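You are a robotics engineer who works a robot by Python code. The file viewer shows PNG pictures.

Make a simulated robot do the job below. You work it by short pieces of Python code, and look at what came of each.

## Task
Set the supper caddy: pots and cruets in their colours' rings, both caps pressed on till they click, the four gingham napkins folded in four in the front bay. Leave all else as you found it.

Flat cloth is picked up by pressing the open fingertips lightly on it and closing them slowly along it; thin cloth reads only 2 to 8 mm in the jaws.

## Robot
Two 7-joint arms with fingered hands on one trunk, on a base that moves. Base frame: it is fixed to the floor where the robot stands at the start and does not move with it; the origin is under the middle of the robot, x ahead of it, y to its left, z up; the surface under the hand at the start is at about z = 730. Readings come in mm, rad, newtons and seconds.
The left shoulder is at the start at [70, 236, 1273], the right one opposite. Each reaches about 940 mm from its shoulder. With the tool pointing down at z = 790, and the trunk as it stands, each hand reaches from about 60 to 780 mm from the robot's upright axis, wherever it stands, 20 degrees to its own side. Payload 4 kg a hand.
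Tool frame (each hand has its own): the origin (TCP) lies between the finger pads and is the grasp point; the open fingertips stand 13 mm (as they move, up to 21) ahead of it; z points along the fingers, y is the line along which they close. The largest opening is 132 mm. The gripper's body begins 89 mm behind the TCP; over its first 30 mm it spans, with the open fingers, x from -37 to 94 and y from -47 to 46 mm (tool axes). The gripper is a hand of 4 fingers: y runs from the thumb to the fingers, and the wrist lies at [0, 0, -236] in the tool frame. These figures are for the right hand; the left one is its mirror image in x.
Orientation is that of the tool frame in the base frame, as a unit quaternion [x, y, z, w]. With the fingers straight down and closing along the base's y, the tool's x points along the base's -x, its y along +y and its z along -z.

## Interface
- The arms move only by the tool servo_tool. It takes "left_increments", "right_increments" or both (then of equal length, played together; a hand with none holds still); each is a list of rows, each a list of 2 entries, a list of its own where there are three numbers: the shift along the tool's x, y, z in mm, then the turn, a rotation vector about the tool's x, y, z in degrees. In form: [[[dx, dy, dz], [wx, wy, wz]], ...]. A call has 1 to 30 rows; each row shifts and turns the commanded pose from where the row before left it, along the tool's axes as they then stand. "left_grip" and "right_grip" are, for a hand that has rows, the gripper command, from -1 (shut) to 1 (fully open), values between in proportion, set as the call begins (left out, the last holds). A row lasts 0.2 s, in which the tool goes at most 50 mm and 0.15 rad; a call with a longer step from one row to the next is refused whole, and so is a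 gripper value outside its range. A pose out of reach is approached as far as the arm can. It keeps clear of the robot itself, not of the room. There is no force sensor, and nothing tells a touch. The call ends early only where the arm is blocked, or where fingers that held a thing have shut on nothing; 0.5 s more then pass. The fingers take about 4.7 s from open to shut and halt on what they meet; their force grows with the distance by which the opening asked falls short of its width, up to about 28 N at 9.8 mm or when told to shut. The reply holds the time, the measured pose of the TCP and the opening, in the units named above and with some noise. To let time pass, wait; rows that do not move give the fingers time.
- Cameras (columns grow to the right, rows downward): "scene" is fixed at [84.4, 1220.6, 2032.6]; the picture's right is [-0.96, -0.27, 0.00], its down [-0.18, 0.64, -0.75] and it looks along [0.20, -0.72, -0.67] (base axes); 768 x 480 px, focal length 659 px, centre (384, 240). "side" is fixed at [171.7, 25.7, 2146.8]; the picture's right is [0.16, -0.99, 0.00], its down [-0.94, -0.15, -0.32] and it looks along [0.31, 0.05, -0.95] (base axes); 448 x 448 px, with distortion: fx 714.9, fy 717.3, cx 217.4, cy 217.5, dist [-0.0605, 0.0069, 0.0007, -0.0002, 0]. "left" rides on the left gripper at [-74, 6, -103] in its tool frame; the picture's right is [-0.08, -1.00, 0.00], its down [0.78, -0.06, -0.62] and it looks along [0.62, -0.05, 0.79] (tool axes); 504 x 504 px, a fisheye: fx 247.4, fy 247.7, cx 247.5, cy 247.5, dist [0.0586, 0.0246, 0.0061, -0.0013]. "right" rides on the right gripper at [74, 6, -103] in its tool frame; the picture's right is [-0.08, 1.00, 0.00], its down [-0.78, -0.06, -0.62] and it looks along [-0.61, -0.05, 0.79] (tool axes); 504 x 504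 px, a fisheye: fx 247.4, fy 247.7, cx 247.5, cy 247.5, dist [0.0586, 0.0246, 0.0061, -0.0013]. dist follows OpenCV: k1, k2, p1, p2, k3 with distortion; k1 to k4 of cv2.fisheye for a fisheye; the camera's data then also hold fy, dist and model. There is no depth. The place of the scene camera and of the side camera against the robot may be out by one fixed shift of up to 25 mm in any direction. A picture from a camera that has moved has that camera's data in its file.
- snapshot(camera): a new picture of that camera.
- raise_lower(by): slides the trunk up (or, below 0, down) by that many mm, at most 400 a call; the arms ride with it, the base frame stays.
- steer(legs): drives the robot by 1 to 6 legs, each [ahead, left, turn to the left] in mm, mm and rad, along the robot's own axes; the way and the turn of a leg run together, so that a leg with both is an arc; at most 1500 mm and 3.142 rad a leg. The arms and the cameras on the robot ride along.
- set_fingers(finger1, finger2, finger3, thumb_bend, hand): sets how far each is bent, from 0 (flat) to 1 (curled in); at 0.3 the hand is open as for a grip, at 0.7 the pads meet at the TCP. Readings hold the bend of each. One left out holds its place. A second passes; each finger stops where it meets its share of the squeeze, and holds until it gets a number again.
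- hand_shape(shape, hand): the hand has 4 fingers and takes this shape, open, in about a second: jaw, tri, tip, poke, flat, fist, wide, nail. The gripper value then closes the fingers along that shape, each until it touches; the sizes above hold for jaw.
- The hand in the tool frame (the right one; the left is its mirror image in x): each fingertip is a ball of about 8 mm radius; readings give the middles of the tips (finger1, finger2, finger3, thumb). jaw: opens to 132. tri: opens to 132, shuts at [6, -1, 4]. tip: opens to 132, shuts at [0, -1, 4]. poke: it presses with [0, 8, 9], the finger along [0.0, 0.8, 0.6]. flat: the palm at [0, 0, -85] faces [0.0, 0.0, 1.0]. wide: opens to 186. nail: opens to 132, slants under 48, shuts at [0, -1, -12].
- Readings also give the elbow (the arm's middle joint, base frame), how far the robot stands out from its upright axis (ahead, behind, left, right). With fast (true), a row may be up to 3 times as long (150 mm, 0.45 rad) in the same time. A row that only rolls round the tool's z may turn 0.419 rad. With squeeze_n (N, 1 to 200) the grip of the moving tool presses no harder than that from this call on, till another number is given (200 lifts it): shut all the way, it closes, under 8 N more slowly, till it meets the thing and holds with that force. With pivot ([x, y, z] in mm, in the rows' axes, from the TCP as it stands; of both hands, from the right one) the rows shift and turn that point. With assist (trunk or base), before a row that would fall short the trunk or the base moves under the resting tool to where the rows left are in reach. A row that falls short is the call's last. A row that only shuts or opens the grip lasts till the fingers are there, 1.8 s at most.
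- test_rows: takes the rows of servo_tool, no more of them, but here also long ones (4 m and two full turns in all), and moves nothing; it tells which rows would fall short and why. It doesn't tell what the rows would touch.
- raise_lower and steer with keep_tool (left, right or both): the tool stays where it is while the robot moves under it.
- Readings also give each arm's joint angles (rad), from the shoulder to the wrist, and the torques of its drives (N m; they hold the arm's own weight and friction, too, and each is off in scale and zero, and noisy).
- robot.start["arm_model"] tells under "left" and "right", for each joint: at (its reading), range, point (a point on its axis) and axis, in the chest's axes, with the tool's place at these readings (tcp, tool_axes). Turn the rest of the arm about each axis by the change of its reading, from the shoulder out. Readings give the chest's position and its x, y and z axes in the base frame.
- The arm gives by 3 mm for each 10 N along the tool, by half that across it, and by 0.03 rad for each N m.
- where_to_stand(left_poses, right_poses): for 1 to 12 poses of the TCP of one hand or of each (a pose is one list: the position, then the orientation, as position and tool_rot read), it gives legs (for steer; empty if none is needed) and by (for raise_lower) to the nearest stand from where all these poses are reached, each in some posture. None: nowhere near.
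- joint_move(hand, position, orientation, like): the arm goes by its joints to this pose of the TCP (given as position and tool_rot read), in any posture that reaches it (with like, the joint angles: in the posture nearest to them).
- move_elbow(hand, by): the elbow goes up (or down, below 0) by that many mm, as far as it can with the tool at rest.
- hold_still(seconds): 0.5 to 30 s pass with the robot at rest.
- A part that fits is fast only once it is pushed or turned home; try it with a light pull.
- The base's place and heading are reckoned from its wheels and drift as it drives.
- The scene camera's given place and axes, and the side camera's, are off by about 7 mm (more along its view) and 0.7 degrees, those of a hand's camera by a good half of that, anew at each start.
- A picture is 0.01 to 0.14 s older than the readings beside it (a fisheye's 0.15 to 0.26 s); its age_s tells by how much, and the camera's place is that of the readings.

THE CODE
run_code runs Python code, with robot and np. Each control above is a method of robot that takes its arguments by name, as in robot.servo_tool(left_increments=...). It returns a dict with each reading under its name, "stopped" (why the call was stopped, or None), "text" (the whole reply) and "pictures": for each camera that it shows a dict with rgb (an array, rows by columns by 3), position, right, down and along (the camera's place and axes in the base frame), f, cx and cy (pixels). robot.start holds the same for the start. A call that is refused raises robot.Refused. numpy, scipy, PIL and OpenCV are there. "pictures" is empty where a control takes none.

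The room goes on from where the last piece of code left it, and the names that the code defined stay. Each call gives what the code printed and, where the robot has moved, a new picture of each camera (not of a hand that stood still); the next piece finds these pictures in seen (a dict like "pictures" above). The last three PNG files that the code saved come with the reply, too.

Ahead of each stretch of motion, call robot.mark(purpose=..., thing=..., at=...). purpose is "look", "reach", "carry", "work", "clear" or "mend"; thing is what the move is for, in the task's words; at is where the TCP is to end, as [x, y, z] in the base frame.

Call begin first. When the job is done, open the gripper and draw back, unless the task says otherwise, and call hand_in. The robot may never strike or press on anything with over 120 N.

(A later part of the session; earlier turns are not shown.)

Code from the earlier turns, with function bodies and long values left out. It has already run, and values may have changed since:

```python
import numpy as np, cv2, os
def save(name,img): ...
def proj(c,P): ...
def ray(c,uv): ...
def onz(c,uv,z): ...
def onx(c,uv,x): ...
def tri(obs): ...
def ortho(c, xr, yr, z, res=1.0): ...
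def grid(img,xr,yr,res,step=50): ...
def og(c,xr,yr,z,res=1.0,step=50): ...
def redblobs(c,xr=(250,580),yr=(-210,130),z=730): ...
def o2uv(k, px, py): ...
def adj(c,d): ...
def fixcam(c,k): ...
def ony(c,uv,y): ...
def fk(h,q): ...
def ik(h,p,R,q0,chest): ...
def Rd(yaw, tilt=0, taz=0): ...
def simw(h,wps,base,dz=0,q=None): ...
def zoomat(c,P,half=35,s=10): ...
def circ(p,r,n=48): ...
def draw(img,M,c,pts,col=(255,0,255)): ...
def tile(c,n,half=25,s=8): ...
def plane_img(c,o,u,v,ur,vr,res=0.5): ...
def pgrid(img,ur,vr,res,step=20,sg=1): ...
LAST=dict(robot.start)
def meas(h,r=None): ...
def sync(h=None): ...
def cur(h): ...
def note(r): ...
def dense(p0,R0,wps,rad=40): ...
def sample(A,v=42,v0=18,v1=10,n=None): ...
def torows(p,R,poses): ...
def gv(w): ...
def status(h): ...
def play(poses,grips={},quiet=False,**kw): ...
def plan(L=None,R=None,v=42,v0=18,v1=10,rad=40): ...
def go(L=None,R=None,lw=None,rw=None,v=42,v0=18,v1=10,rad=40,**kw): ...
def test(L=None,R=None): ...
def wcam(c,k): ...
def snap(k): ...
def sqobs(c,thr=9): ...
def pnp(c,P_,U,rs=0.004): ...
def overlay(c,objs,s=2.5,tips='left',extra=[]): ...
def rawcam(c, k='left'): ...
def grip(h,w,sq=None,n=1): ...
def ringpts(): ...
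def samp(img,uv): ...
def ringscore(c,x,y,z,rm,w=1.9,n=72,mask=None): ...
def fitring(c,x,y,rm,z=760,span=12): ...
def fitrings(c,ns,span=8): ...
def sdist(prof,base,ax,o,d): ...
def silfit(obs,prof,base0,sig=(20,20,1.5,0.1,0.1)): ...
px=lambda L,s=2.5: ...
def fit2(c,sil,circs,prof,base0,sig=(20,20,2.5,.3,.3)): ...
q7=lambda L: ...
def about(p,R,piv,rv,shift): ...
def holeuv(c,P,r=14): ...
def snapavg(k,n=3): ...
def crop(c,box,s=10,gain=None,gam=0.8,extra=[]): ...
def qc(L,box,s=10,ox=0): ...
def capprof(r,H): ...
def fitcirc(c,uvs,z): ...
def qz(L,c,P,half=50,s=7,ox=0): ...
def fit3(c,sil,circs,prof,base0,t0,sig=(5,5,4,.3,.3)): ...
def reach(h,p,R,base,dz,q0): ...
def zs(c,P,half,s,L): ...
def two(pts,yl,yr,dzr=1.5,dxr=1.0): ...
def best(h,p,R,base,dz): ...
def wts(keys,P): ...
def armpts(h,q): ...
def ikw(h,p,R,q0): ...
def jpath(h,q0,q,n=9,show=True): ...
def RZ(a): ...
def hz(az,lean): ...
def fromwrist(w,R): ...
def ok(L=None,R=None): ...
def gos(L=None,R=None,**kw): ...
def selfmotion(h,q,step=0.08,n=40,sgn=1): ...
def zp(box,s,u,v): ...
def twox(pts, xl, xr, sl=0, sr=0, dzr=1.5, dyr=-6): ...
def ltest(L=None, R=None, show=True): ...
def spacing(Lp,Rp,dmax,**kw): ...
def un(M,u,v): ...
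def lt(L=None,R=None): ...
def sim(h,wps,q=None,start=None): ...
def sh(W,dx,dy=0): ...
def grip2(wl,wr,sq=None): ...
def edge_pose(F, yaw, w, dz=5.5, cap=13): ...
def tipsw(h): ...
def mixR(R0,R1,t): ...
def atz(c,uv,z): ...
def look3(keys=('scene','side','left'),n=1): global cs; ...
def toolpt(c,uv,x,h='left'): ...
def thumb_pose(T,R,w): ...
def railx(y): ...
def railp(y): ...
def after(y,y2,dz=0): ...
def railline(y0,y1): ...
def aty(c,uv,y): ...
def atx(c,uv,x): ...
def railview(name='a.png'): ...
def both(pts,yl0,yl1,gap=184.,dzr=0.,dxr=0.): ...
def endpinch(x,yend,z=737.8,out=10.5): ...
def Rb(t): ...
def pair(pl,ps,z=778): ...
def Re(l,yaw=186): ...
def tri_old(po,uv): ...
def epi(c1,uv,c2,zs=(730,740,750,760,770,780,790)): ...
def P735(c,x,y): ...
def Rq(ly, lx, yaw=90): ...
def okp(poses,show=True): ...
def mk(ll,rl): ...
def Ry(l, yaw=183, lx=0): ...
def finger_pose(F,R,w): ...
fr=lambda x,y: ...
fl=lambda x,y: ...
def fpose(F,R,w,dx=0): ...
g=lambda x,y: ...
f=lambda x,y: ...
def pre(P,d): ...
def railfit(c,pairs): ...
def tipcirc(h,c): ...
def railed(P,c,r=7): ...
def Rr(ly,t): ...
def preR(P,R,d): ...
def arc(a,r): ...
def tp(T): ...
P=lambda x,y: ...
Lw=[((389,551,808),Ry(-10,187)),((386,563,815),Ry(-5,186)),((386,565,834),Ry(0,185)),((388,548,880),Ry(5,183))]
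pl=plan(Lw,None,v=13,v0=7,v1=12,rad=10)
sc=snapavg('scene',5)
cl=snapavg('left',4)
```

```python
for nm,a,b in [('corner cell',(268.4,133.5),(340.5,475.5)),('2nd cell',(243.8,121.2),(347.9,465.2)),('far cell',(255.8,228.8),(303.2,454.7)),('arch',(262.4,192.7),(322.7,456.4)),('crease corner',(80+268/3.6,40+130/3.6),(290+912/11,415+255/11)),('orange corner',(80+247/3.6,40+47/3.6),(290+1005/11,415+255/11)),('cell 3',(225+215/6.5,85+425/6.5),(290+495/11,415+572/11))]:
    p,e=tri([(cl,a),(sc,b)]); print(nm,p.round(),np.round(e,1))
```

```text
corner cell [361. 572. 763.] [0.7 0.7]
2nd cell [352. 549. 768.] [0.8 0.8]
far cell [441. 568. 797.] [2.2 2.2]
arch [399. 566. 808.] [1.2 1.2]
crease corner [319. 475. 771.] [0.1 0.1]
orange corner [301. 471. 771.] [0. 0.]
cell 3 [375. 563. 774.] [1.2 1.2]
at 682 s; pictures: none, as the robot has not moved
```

```python
RS=Rr(20,3)
F=np.array([360,567,770.]); Pp=F-RS@np.array([0,45,5.])
print(Pp,Pp+RS@np.array([0,-26,4.]),[ (Pp+RS@np.array([s*23,100,-12.])).round() for s in(-1,1)],Pp+RS@np.array([-98,6,-103.]))
Lw=[((398,548,875),mixR(cur('left')[1],RS,0.55)),(Pp+[0,-3,62],RS),(Pp,RS)]
pl=plan(Lw,None,v=20,v0=10,v1=6,rad=20)
if okp(pl):
    robot.mark(purpose='reach',thing='blue napkin',at=Pp.round().tolist())
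    note(robot.set_fingers(finger1=0.0,finger2=0.475,finger3=0.0,thumb_bend=0.60,hand='left'))
    print(LAST['left_fingertips'])
    play(pl); tipsw('left'); print(LAST['left_fingertips'])
    cs=look3(('left','scene'),3); cl=cs['left']
    save('a.png',crop(cl,(40,130,380,400),3.3))
```

```text
[404.7 565.3 777. ] [430.9 566.7 774.7] [array([304., 583., 791.]), array([305., 540., 775.])] [391.9 622.2 906.9]
[[-22.7, 53.1, 6.7], [0.5, 44.3, 5.2], [23.0, 52.9, 7.7], [0.8, -25.5, 4.1]]
left at [405.5 564.8 777.6] off cmd [ 0.8 -0.5  0.6] ang 0.1 w 117.6 bend [0.0, 0.47, 0.0, 0.6] q [1.29, 0.81, -2.18, 1.84, -1.12, -0.62, -0.48] elb [338.0, 677.0, 1260.0] t 689.6
tool [-0.4 45.8  6.5] [  0.1 -26.2   3.3] world F [360.1 567.4 769.1] T [431.8 565.8 775.9]
[[-22.8, 103.3, -13.1], [-0.4, 45.8, 6.5], [23.6, 105.6, -15.5], [0.1, -26.2, 3.3]]
at 690 s; pictures: scene, left, side, a.png
```

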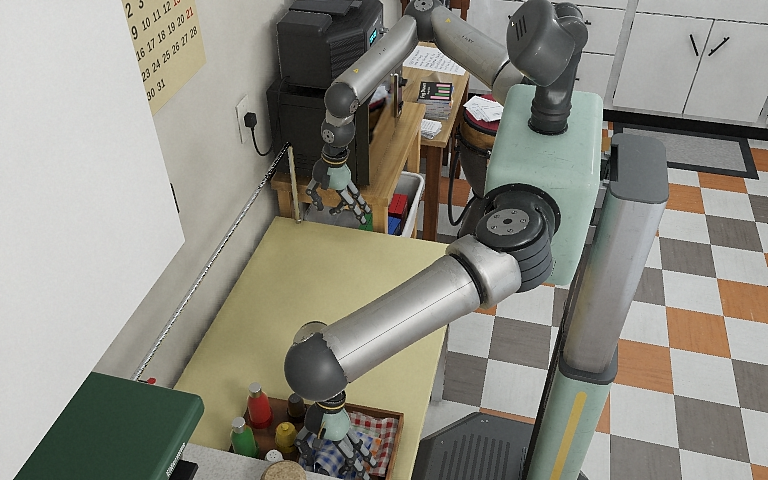

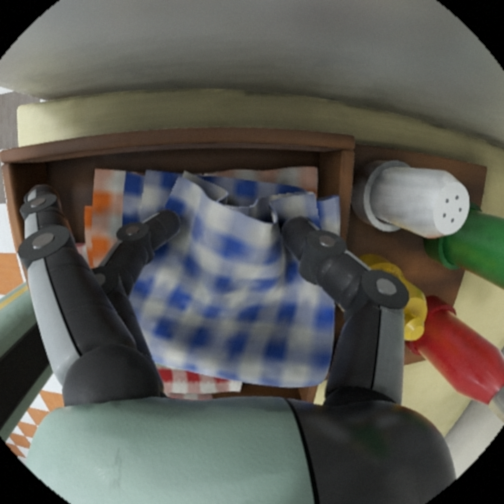

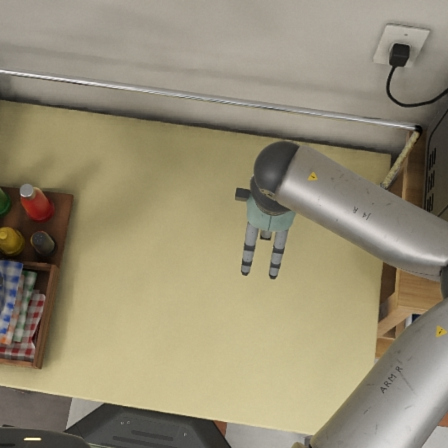

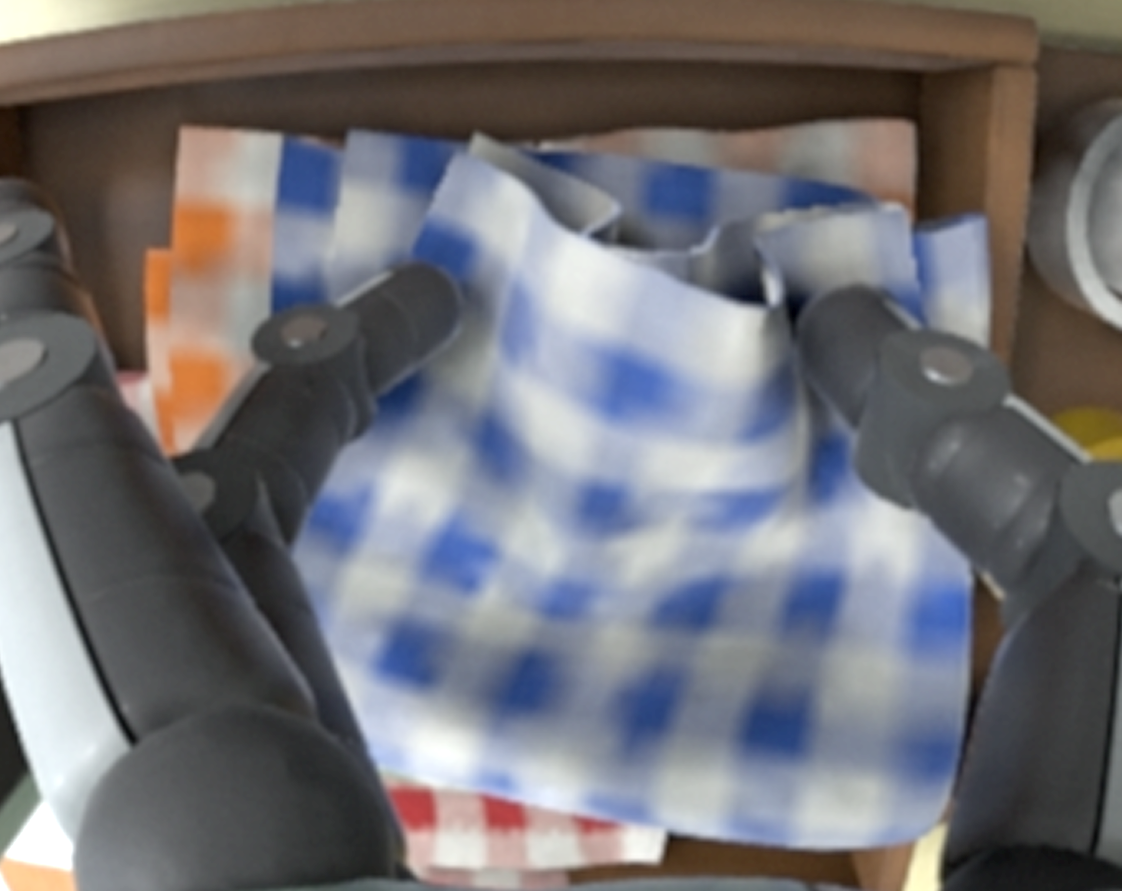

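```python
robot.mark(purpose='work',thing='blue napkin',at=(Pp+[0,0,-2.5]).round().tolist())
play({'left':[(Pp+[0,0,-2.5],RS)]})
note(robot.set_fingers(finger2=0.305,hand='left')); tipsw('left')
cs=look3(('left','scene'),3); cl=cs['left']
save('a.png',crop(cl,(40,130,380,400),3.3))
```

```text
left at [405.3 564.9 775.4] off cmd [ 0.6 -0.4  0.9] ang 0.1 w 117.6 bend [0.0, 0.47, 0.0, 0.6] q [1.29, 0.8, -2.18, 1.83, -1.11, -0.62, -0.48] elb [338.0, 677.0, 1259.0] t 690.3
tool [-0.2 57.9  7.5] [  0.1 -26.2   3.3] world F [347.9 567.7 765.3] T [431.6 565.9 773.7]
at 692 s; pictures: scene, side, a.png
```

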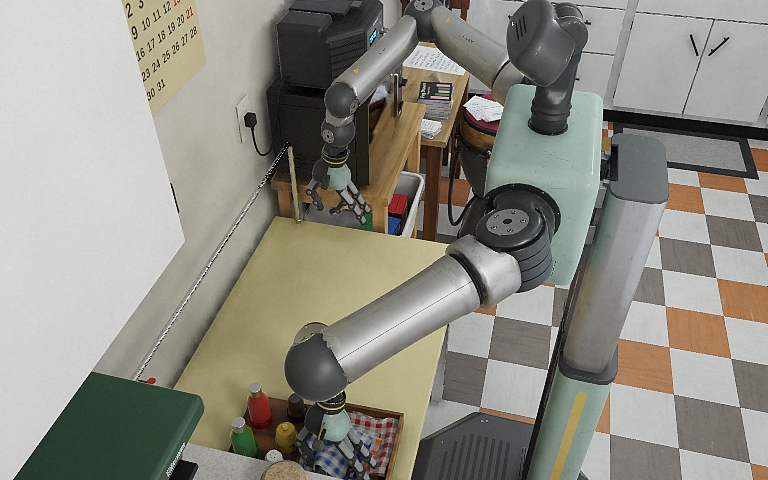

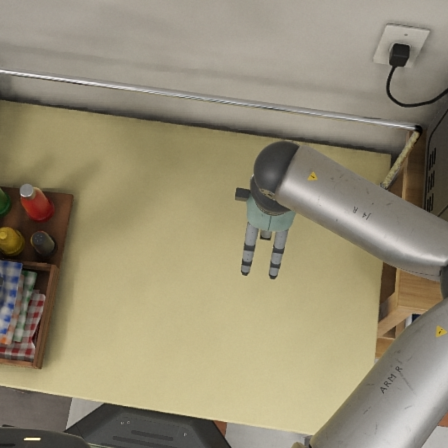

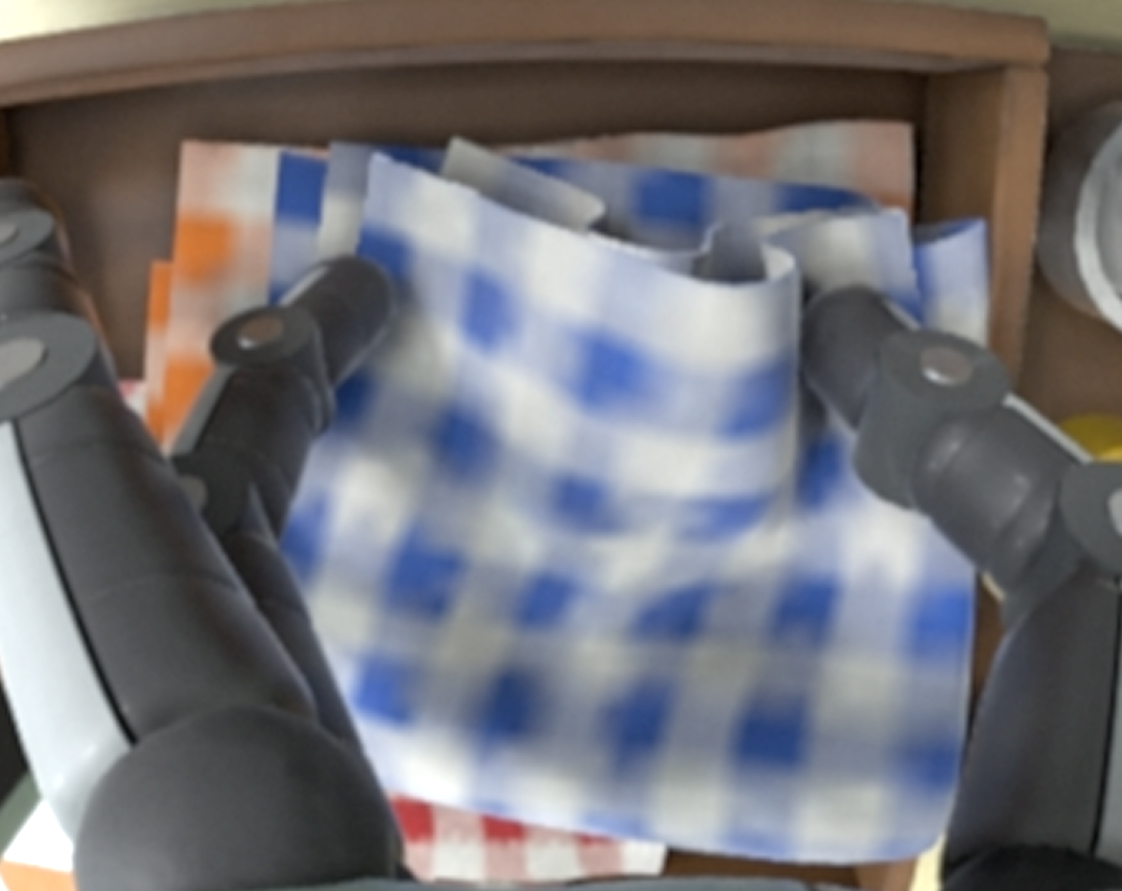

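```python
note(robot.hold_still(seconds=1.2)); tipsw('left'); status('left')
cs=look3(('left','scene'),3); cl=cs['left']
save('a.png',crop(cl,(40,130,380,400),3.3))
```

```text
tool [ 0.1 73.1  4.9] [  0.1 -26.2   3.3] world F [332.6 566.6 766.8] T [431.6 565.9 773.7]
left at [405.3 564.9 775.4] off cmd [ 0.6 -0.4  0.9] ang 0.1 w 117.2 bend [0.0, 0.3, 0.0, 0.6] q [1.29, 0.8, -2.18, 1.83, -1.11, -0.62, -0.48] elb [338.0, 677.0, 1259.0] t 693.1
at 693 s; pictures: scene, side, a.png
```

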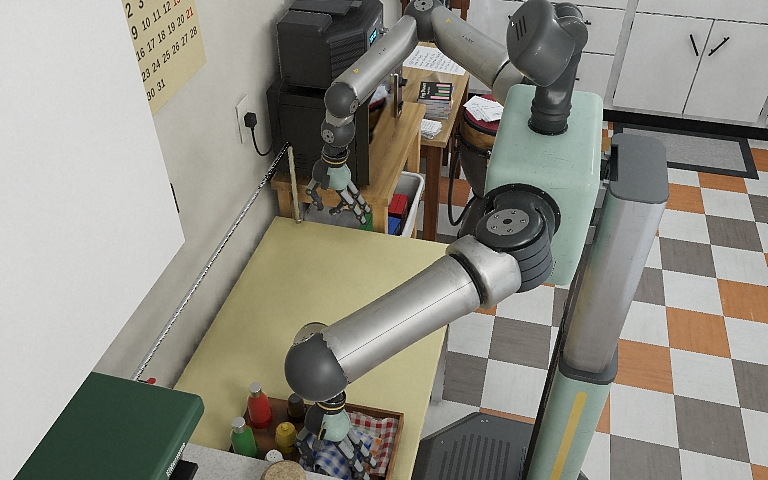

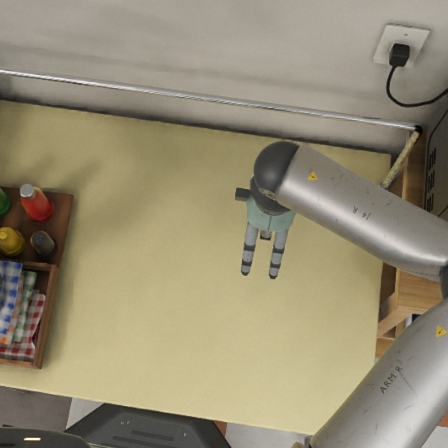

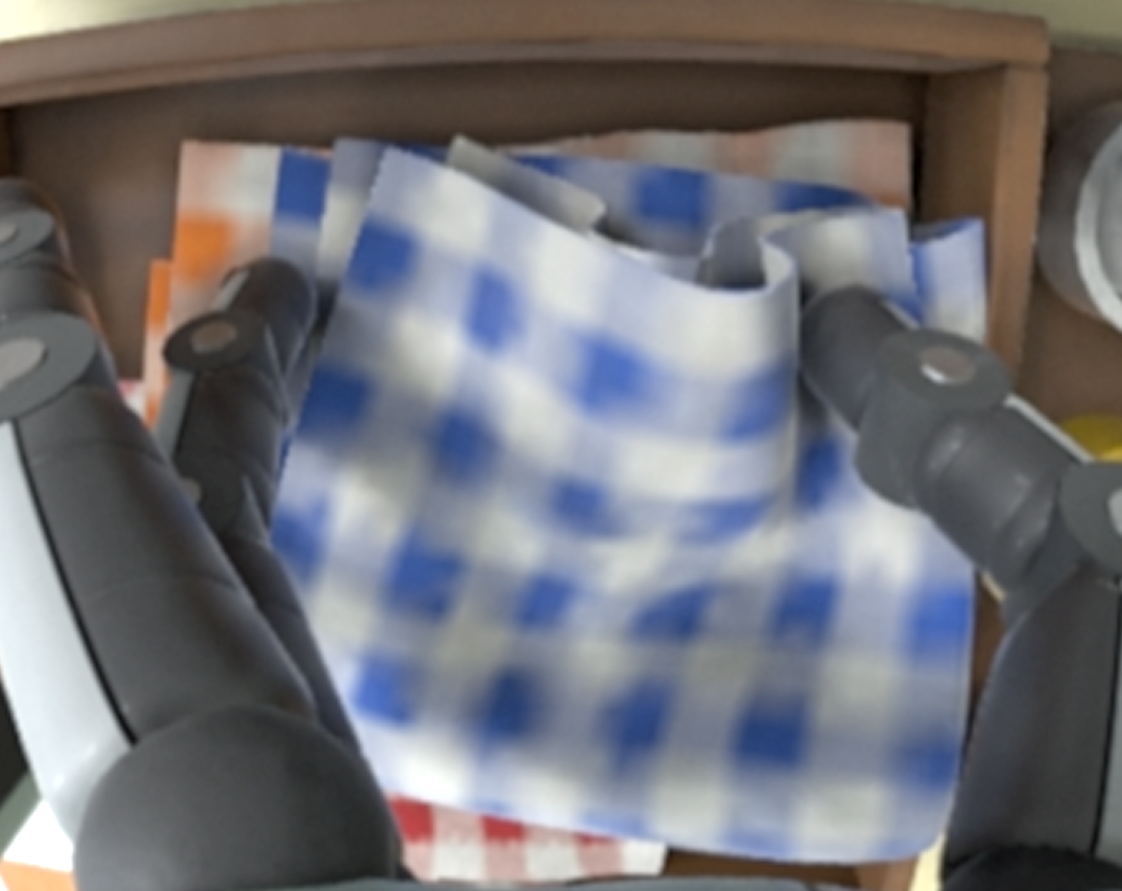

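```python
robot.mark(purpose='clear',thing='blue napkin',at=(Pp+[0,0,48]).round().tolist())
play({'left':[(Pp+[0,0,z],RS) for z in (3,12,24,36,45,48)]})
cs=look3(('left','scene'),3); cl=cs['left']
save('a.png',crop(cl,(60,130,380,400),3.3))
save('b.png',crop(cs['scene'],(290,415,390,480),11))
save('c.png',og(cl,(280,480),(450,620),778,0.22,10))
```

```text
left at [405.1 564.4 826.1] off cmd [ 0.4 -0.9  1.1] ang 0.2 w 117.2 bend [0.0, 0.3, 0.0, 0.6] q [1.38, 0.86, -2.15, 1.97, -1.25, -0.59, -0.4] elb [332.0, 691.0, 1285.0] t 694.7
at 695 s; pictures: scene, left, side, a.png, b.png, c.png
```

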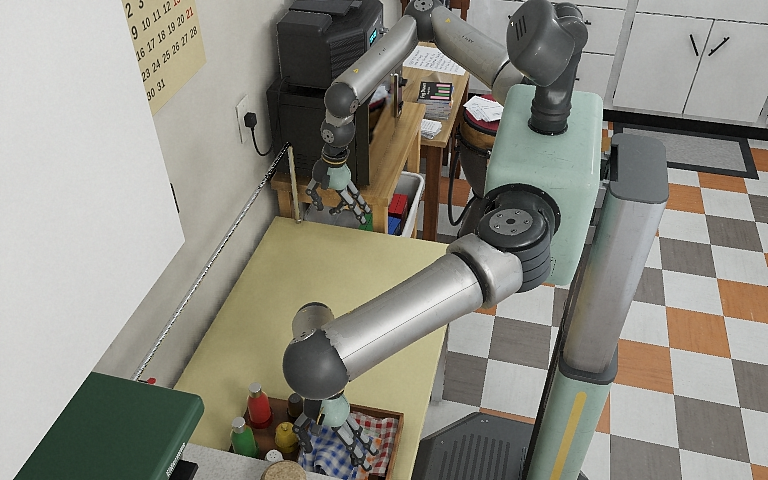

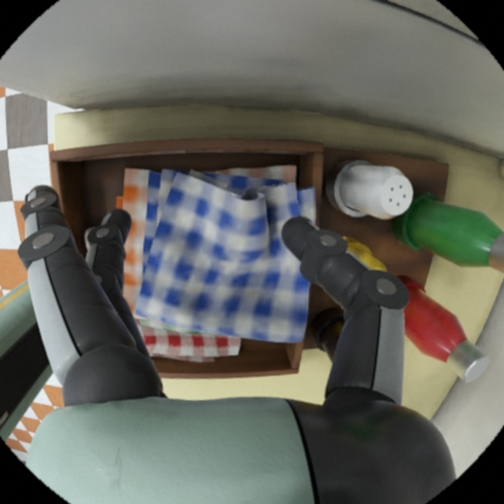

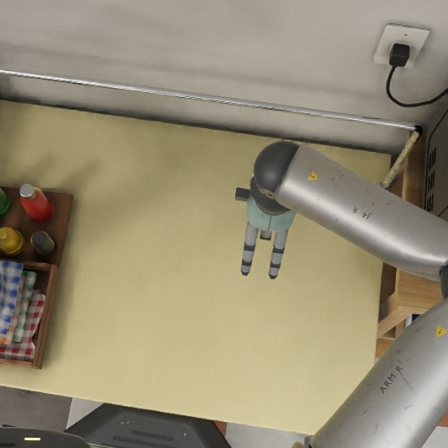

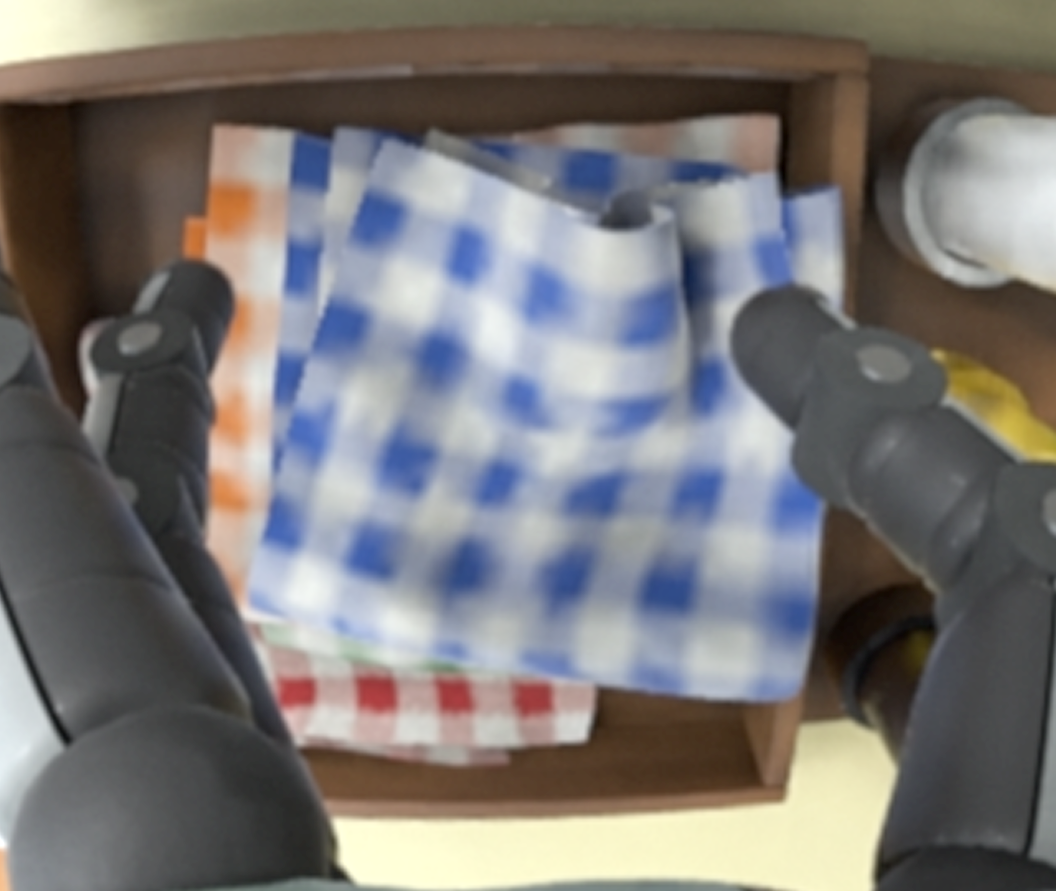

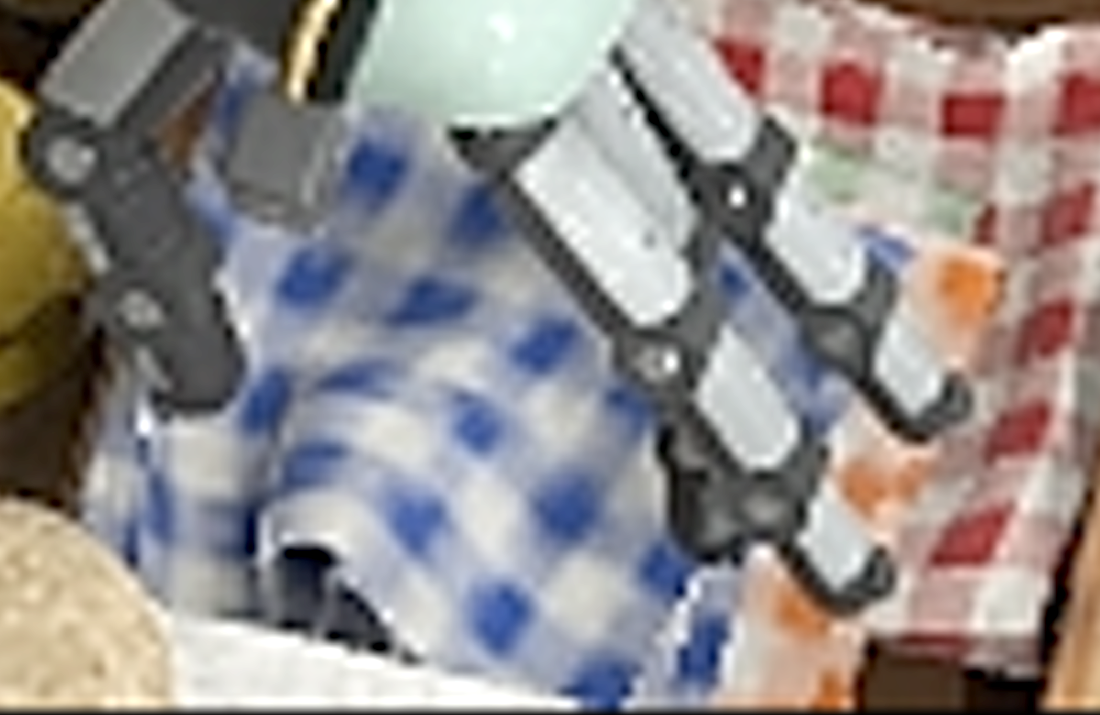

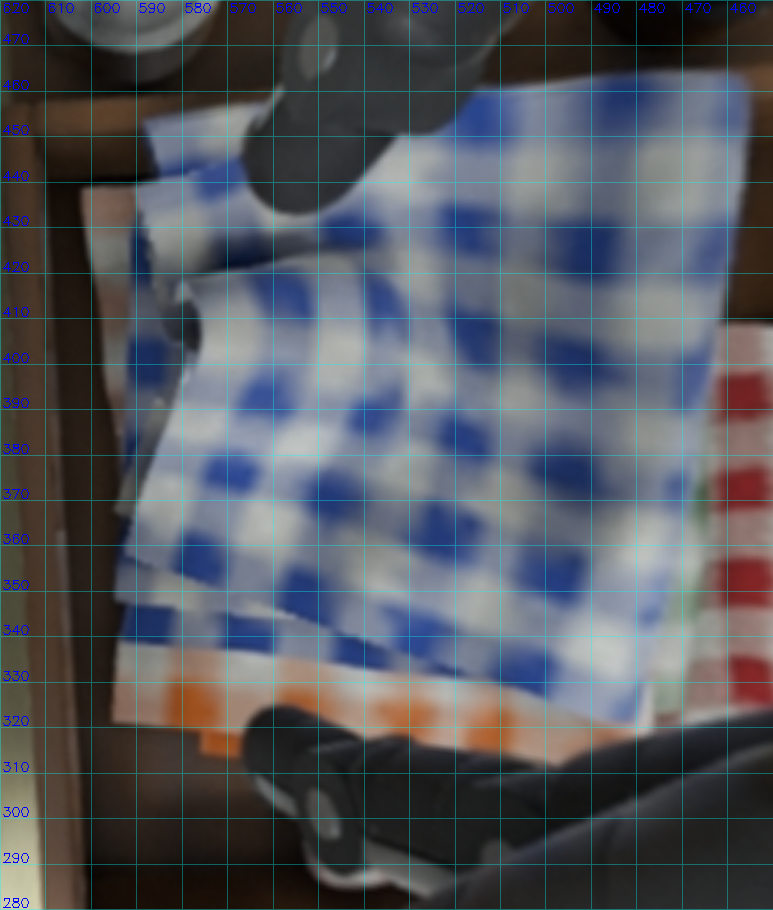

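```python
Lw=[((408,545,895),Rr(18,4)),((440,420,1000),Rr(8,8))]
pl=plan(Lw,None,v=28,v0=14,v1=10,rad=40)
pl['right']=[cur('right')]*len(pl['left'])
if okp(pl):
    robot.mark(purpose='clear',thing='supper caddy',at=[440,420,1000])
    play(pl,{'left':1.0,'right':1.0})
    note(robot.hold_still(seconds=2.5))
    cs=look3(('left','scene','side'),4); cl=cs['left']
    status('left'); status('right')
    save('a.png',crop(cs['scene'],(215,370,415,480),6))
    save('b.png',og(cl,(240,650),(380,650),780,0.35,20))
    save('c.png',crop(cl,(70,10,410,230),3.6))
```

```text
left at [ 440.2  419.2 1000.7] off cmd [ 0.2 -0.8  0.7] ang 0.3 w 132.0 bend [0.3, 0.3, 0.3, 0.27] q [1.92, 0.66, -2.13, 2.31, -1.28, -0.16, 0.02] elb [373.0, 635.0, 1430.0] t 698.1
right at [ 574.5   10.9 1004.2] off cmd [-0.5  0.9 -0.8] ang 0.3 w 131.6 bend [0.02, 0.3, 0.01, 0.3] q [1.88, 0.62, -2.12, 1.88, -1.09, -0.03, -0.35] elb [382.0, -208.0, 1423.0] t 698.1
left at [ 440.2  419.2 1000.7] off cmd [ 0.2 -0.8  0.7] ang 0.3 w 132.0 bend [0.3, 0.3, 0.3, 0.27] q [1.92, 0.66, -2.13, 2.31, -1.28, -0.16, 0.02] elb [373.0, 635.0, 1430.0] t 700.6
right at [ 574.8   10.8 1004.4] off cmd [-0.2  0.8 -0.6] ang 0.3 w 131.6 bend [0.02, 0.3, 0.01, 0.3] q [1.88, 0.62, -2.12, 1.88, -1.09, -0.02, -0.35] elb [382.0, -208.0, 1424.0] t 700.6
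at 701 s; pictures: scene, right, left, side, a.png, b.png, c.png
```

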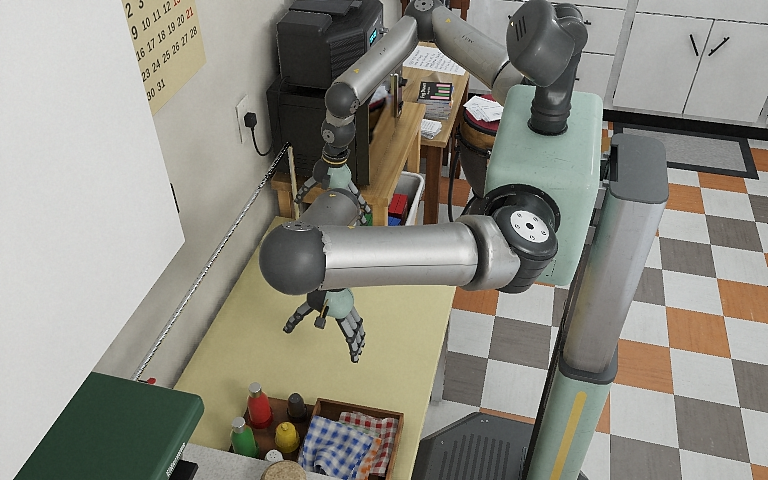

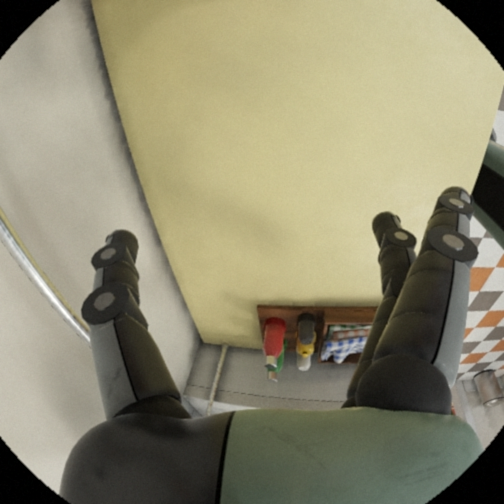

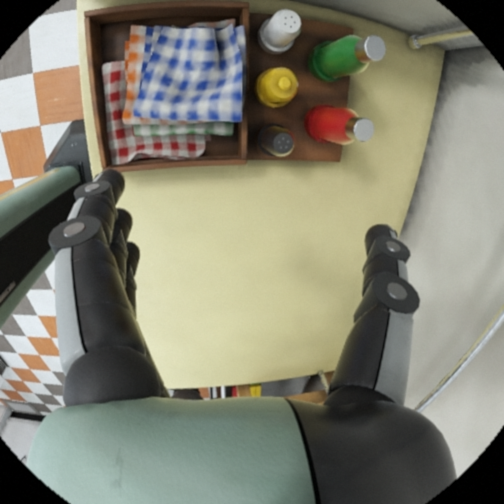

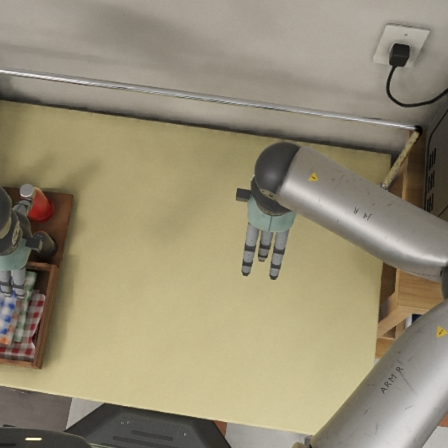

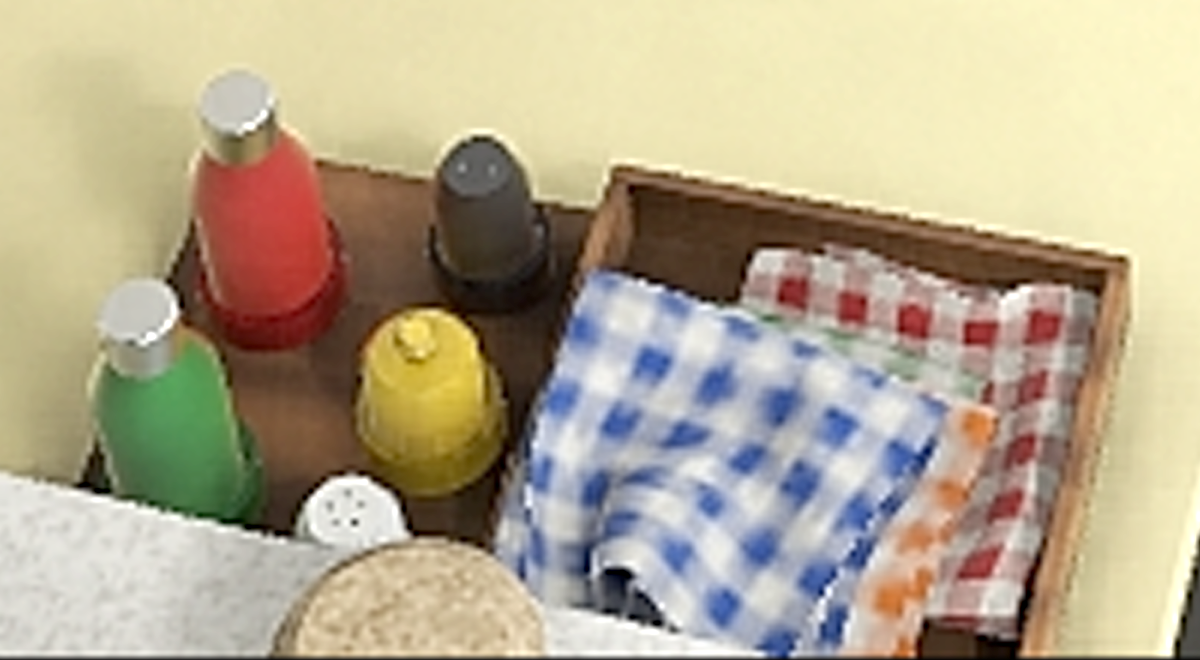

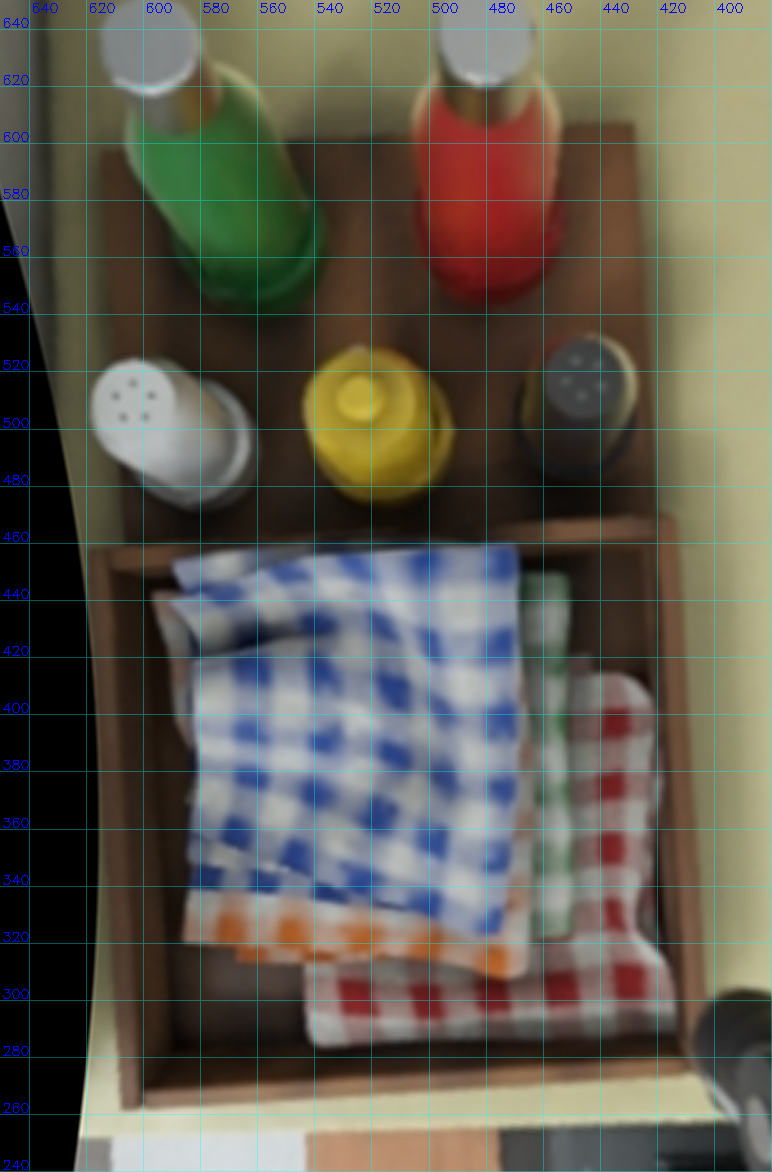

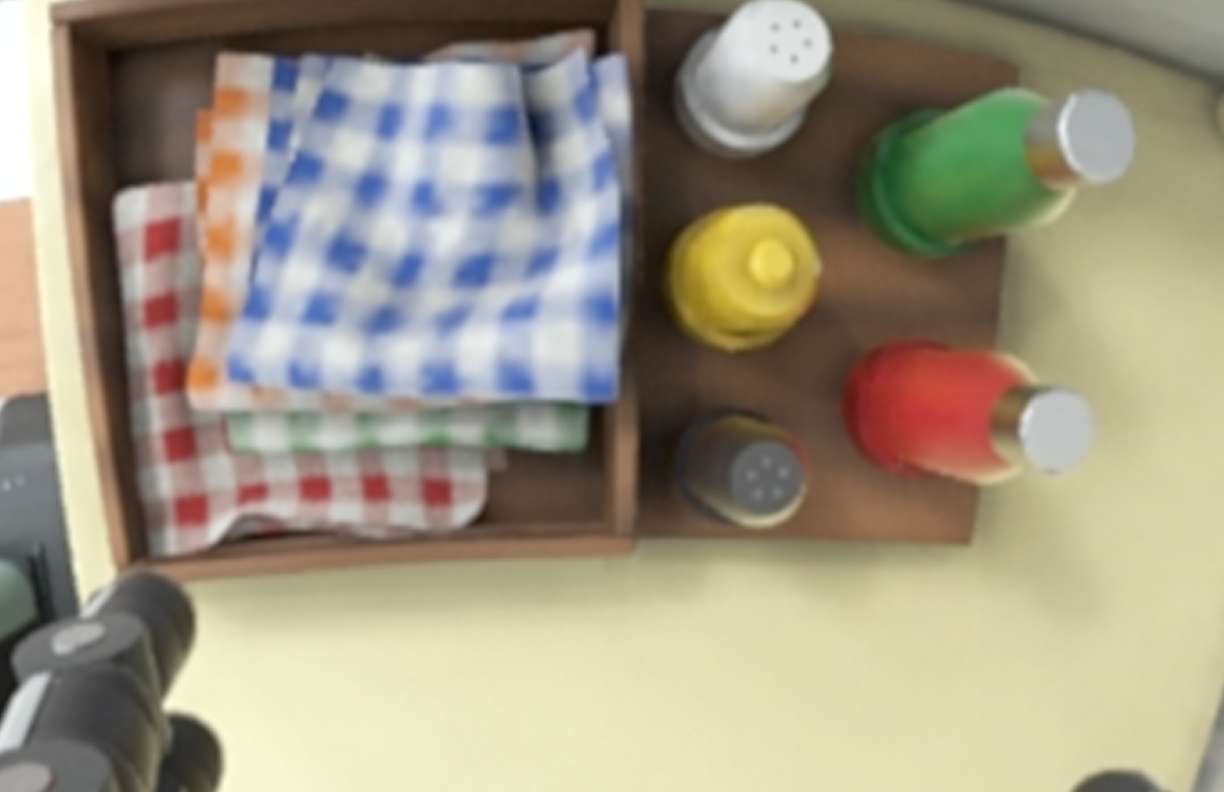

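Request:
hand_in()

```text
Handed in.
```

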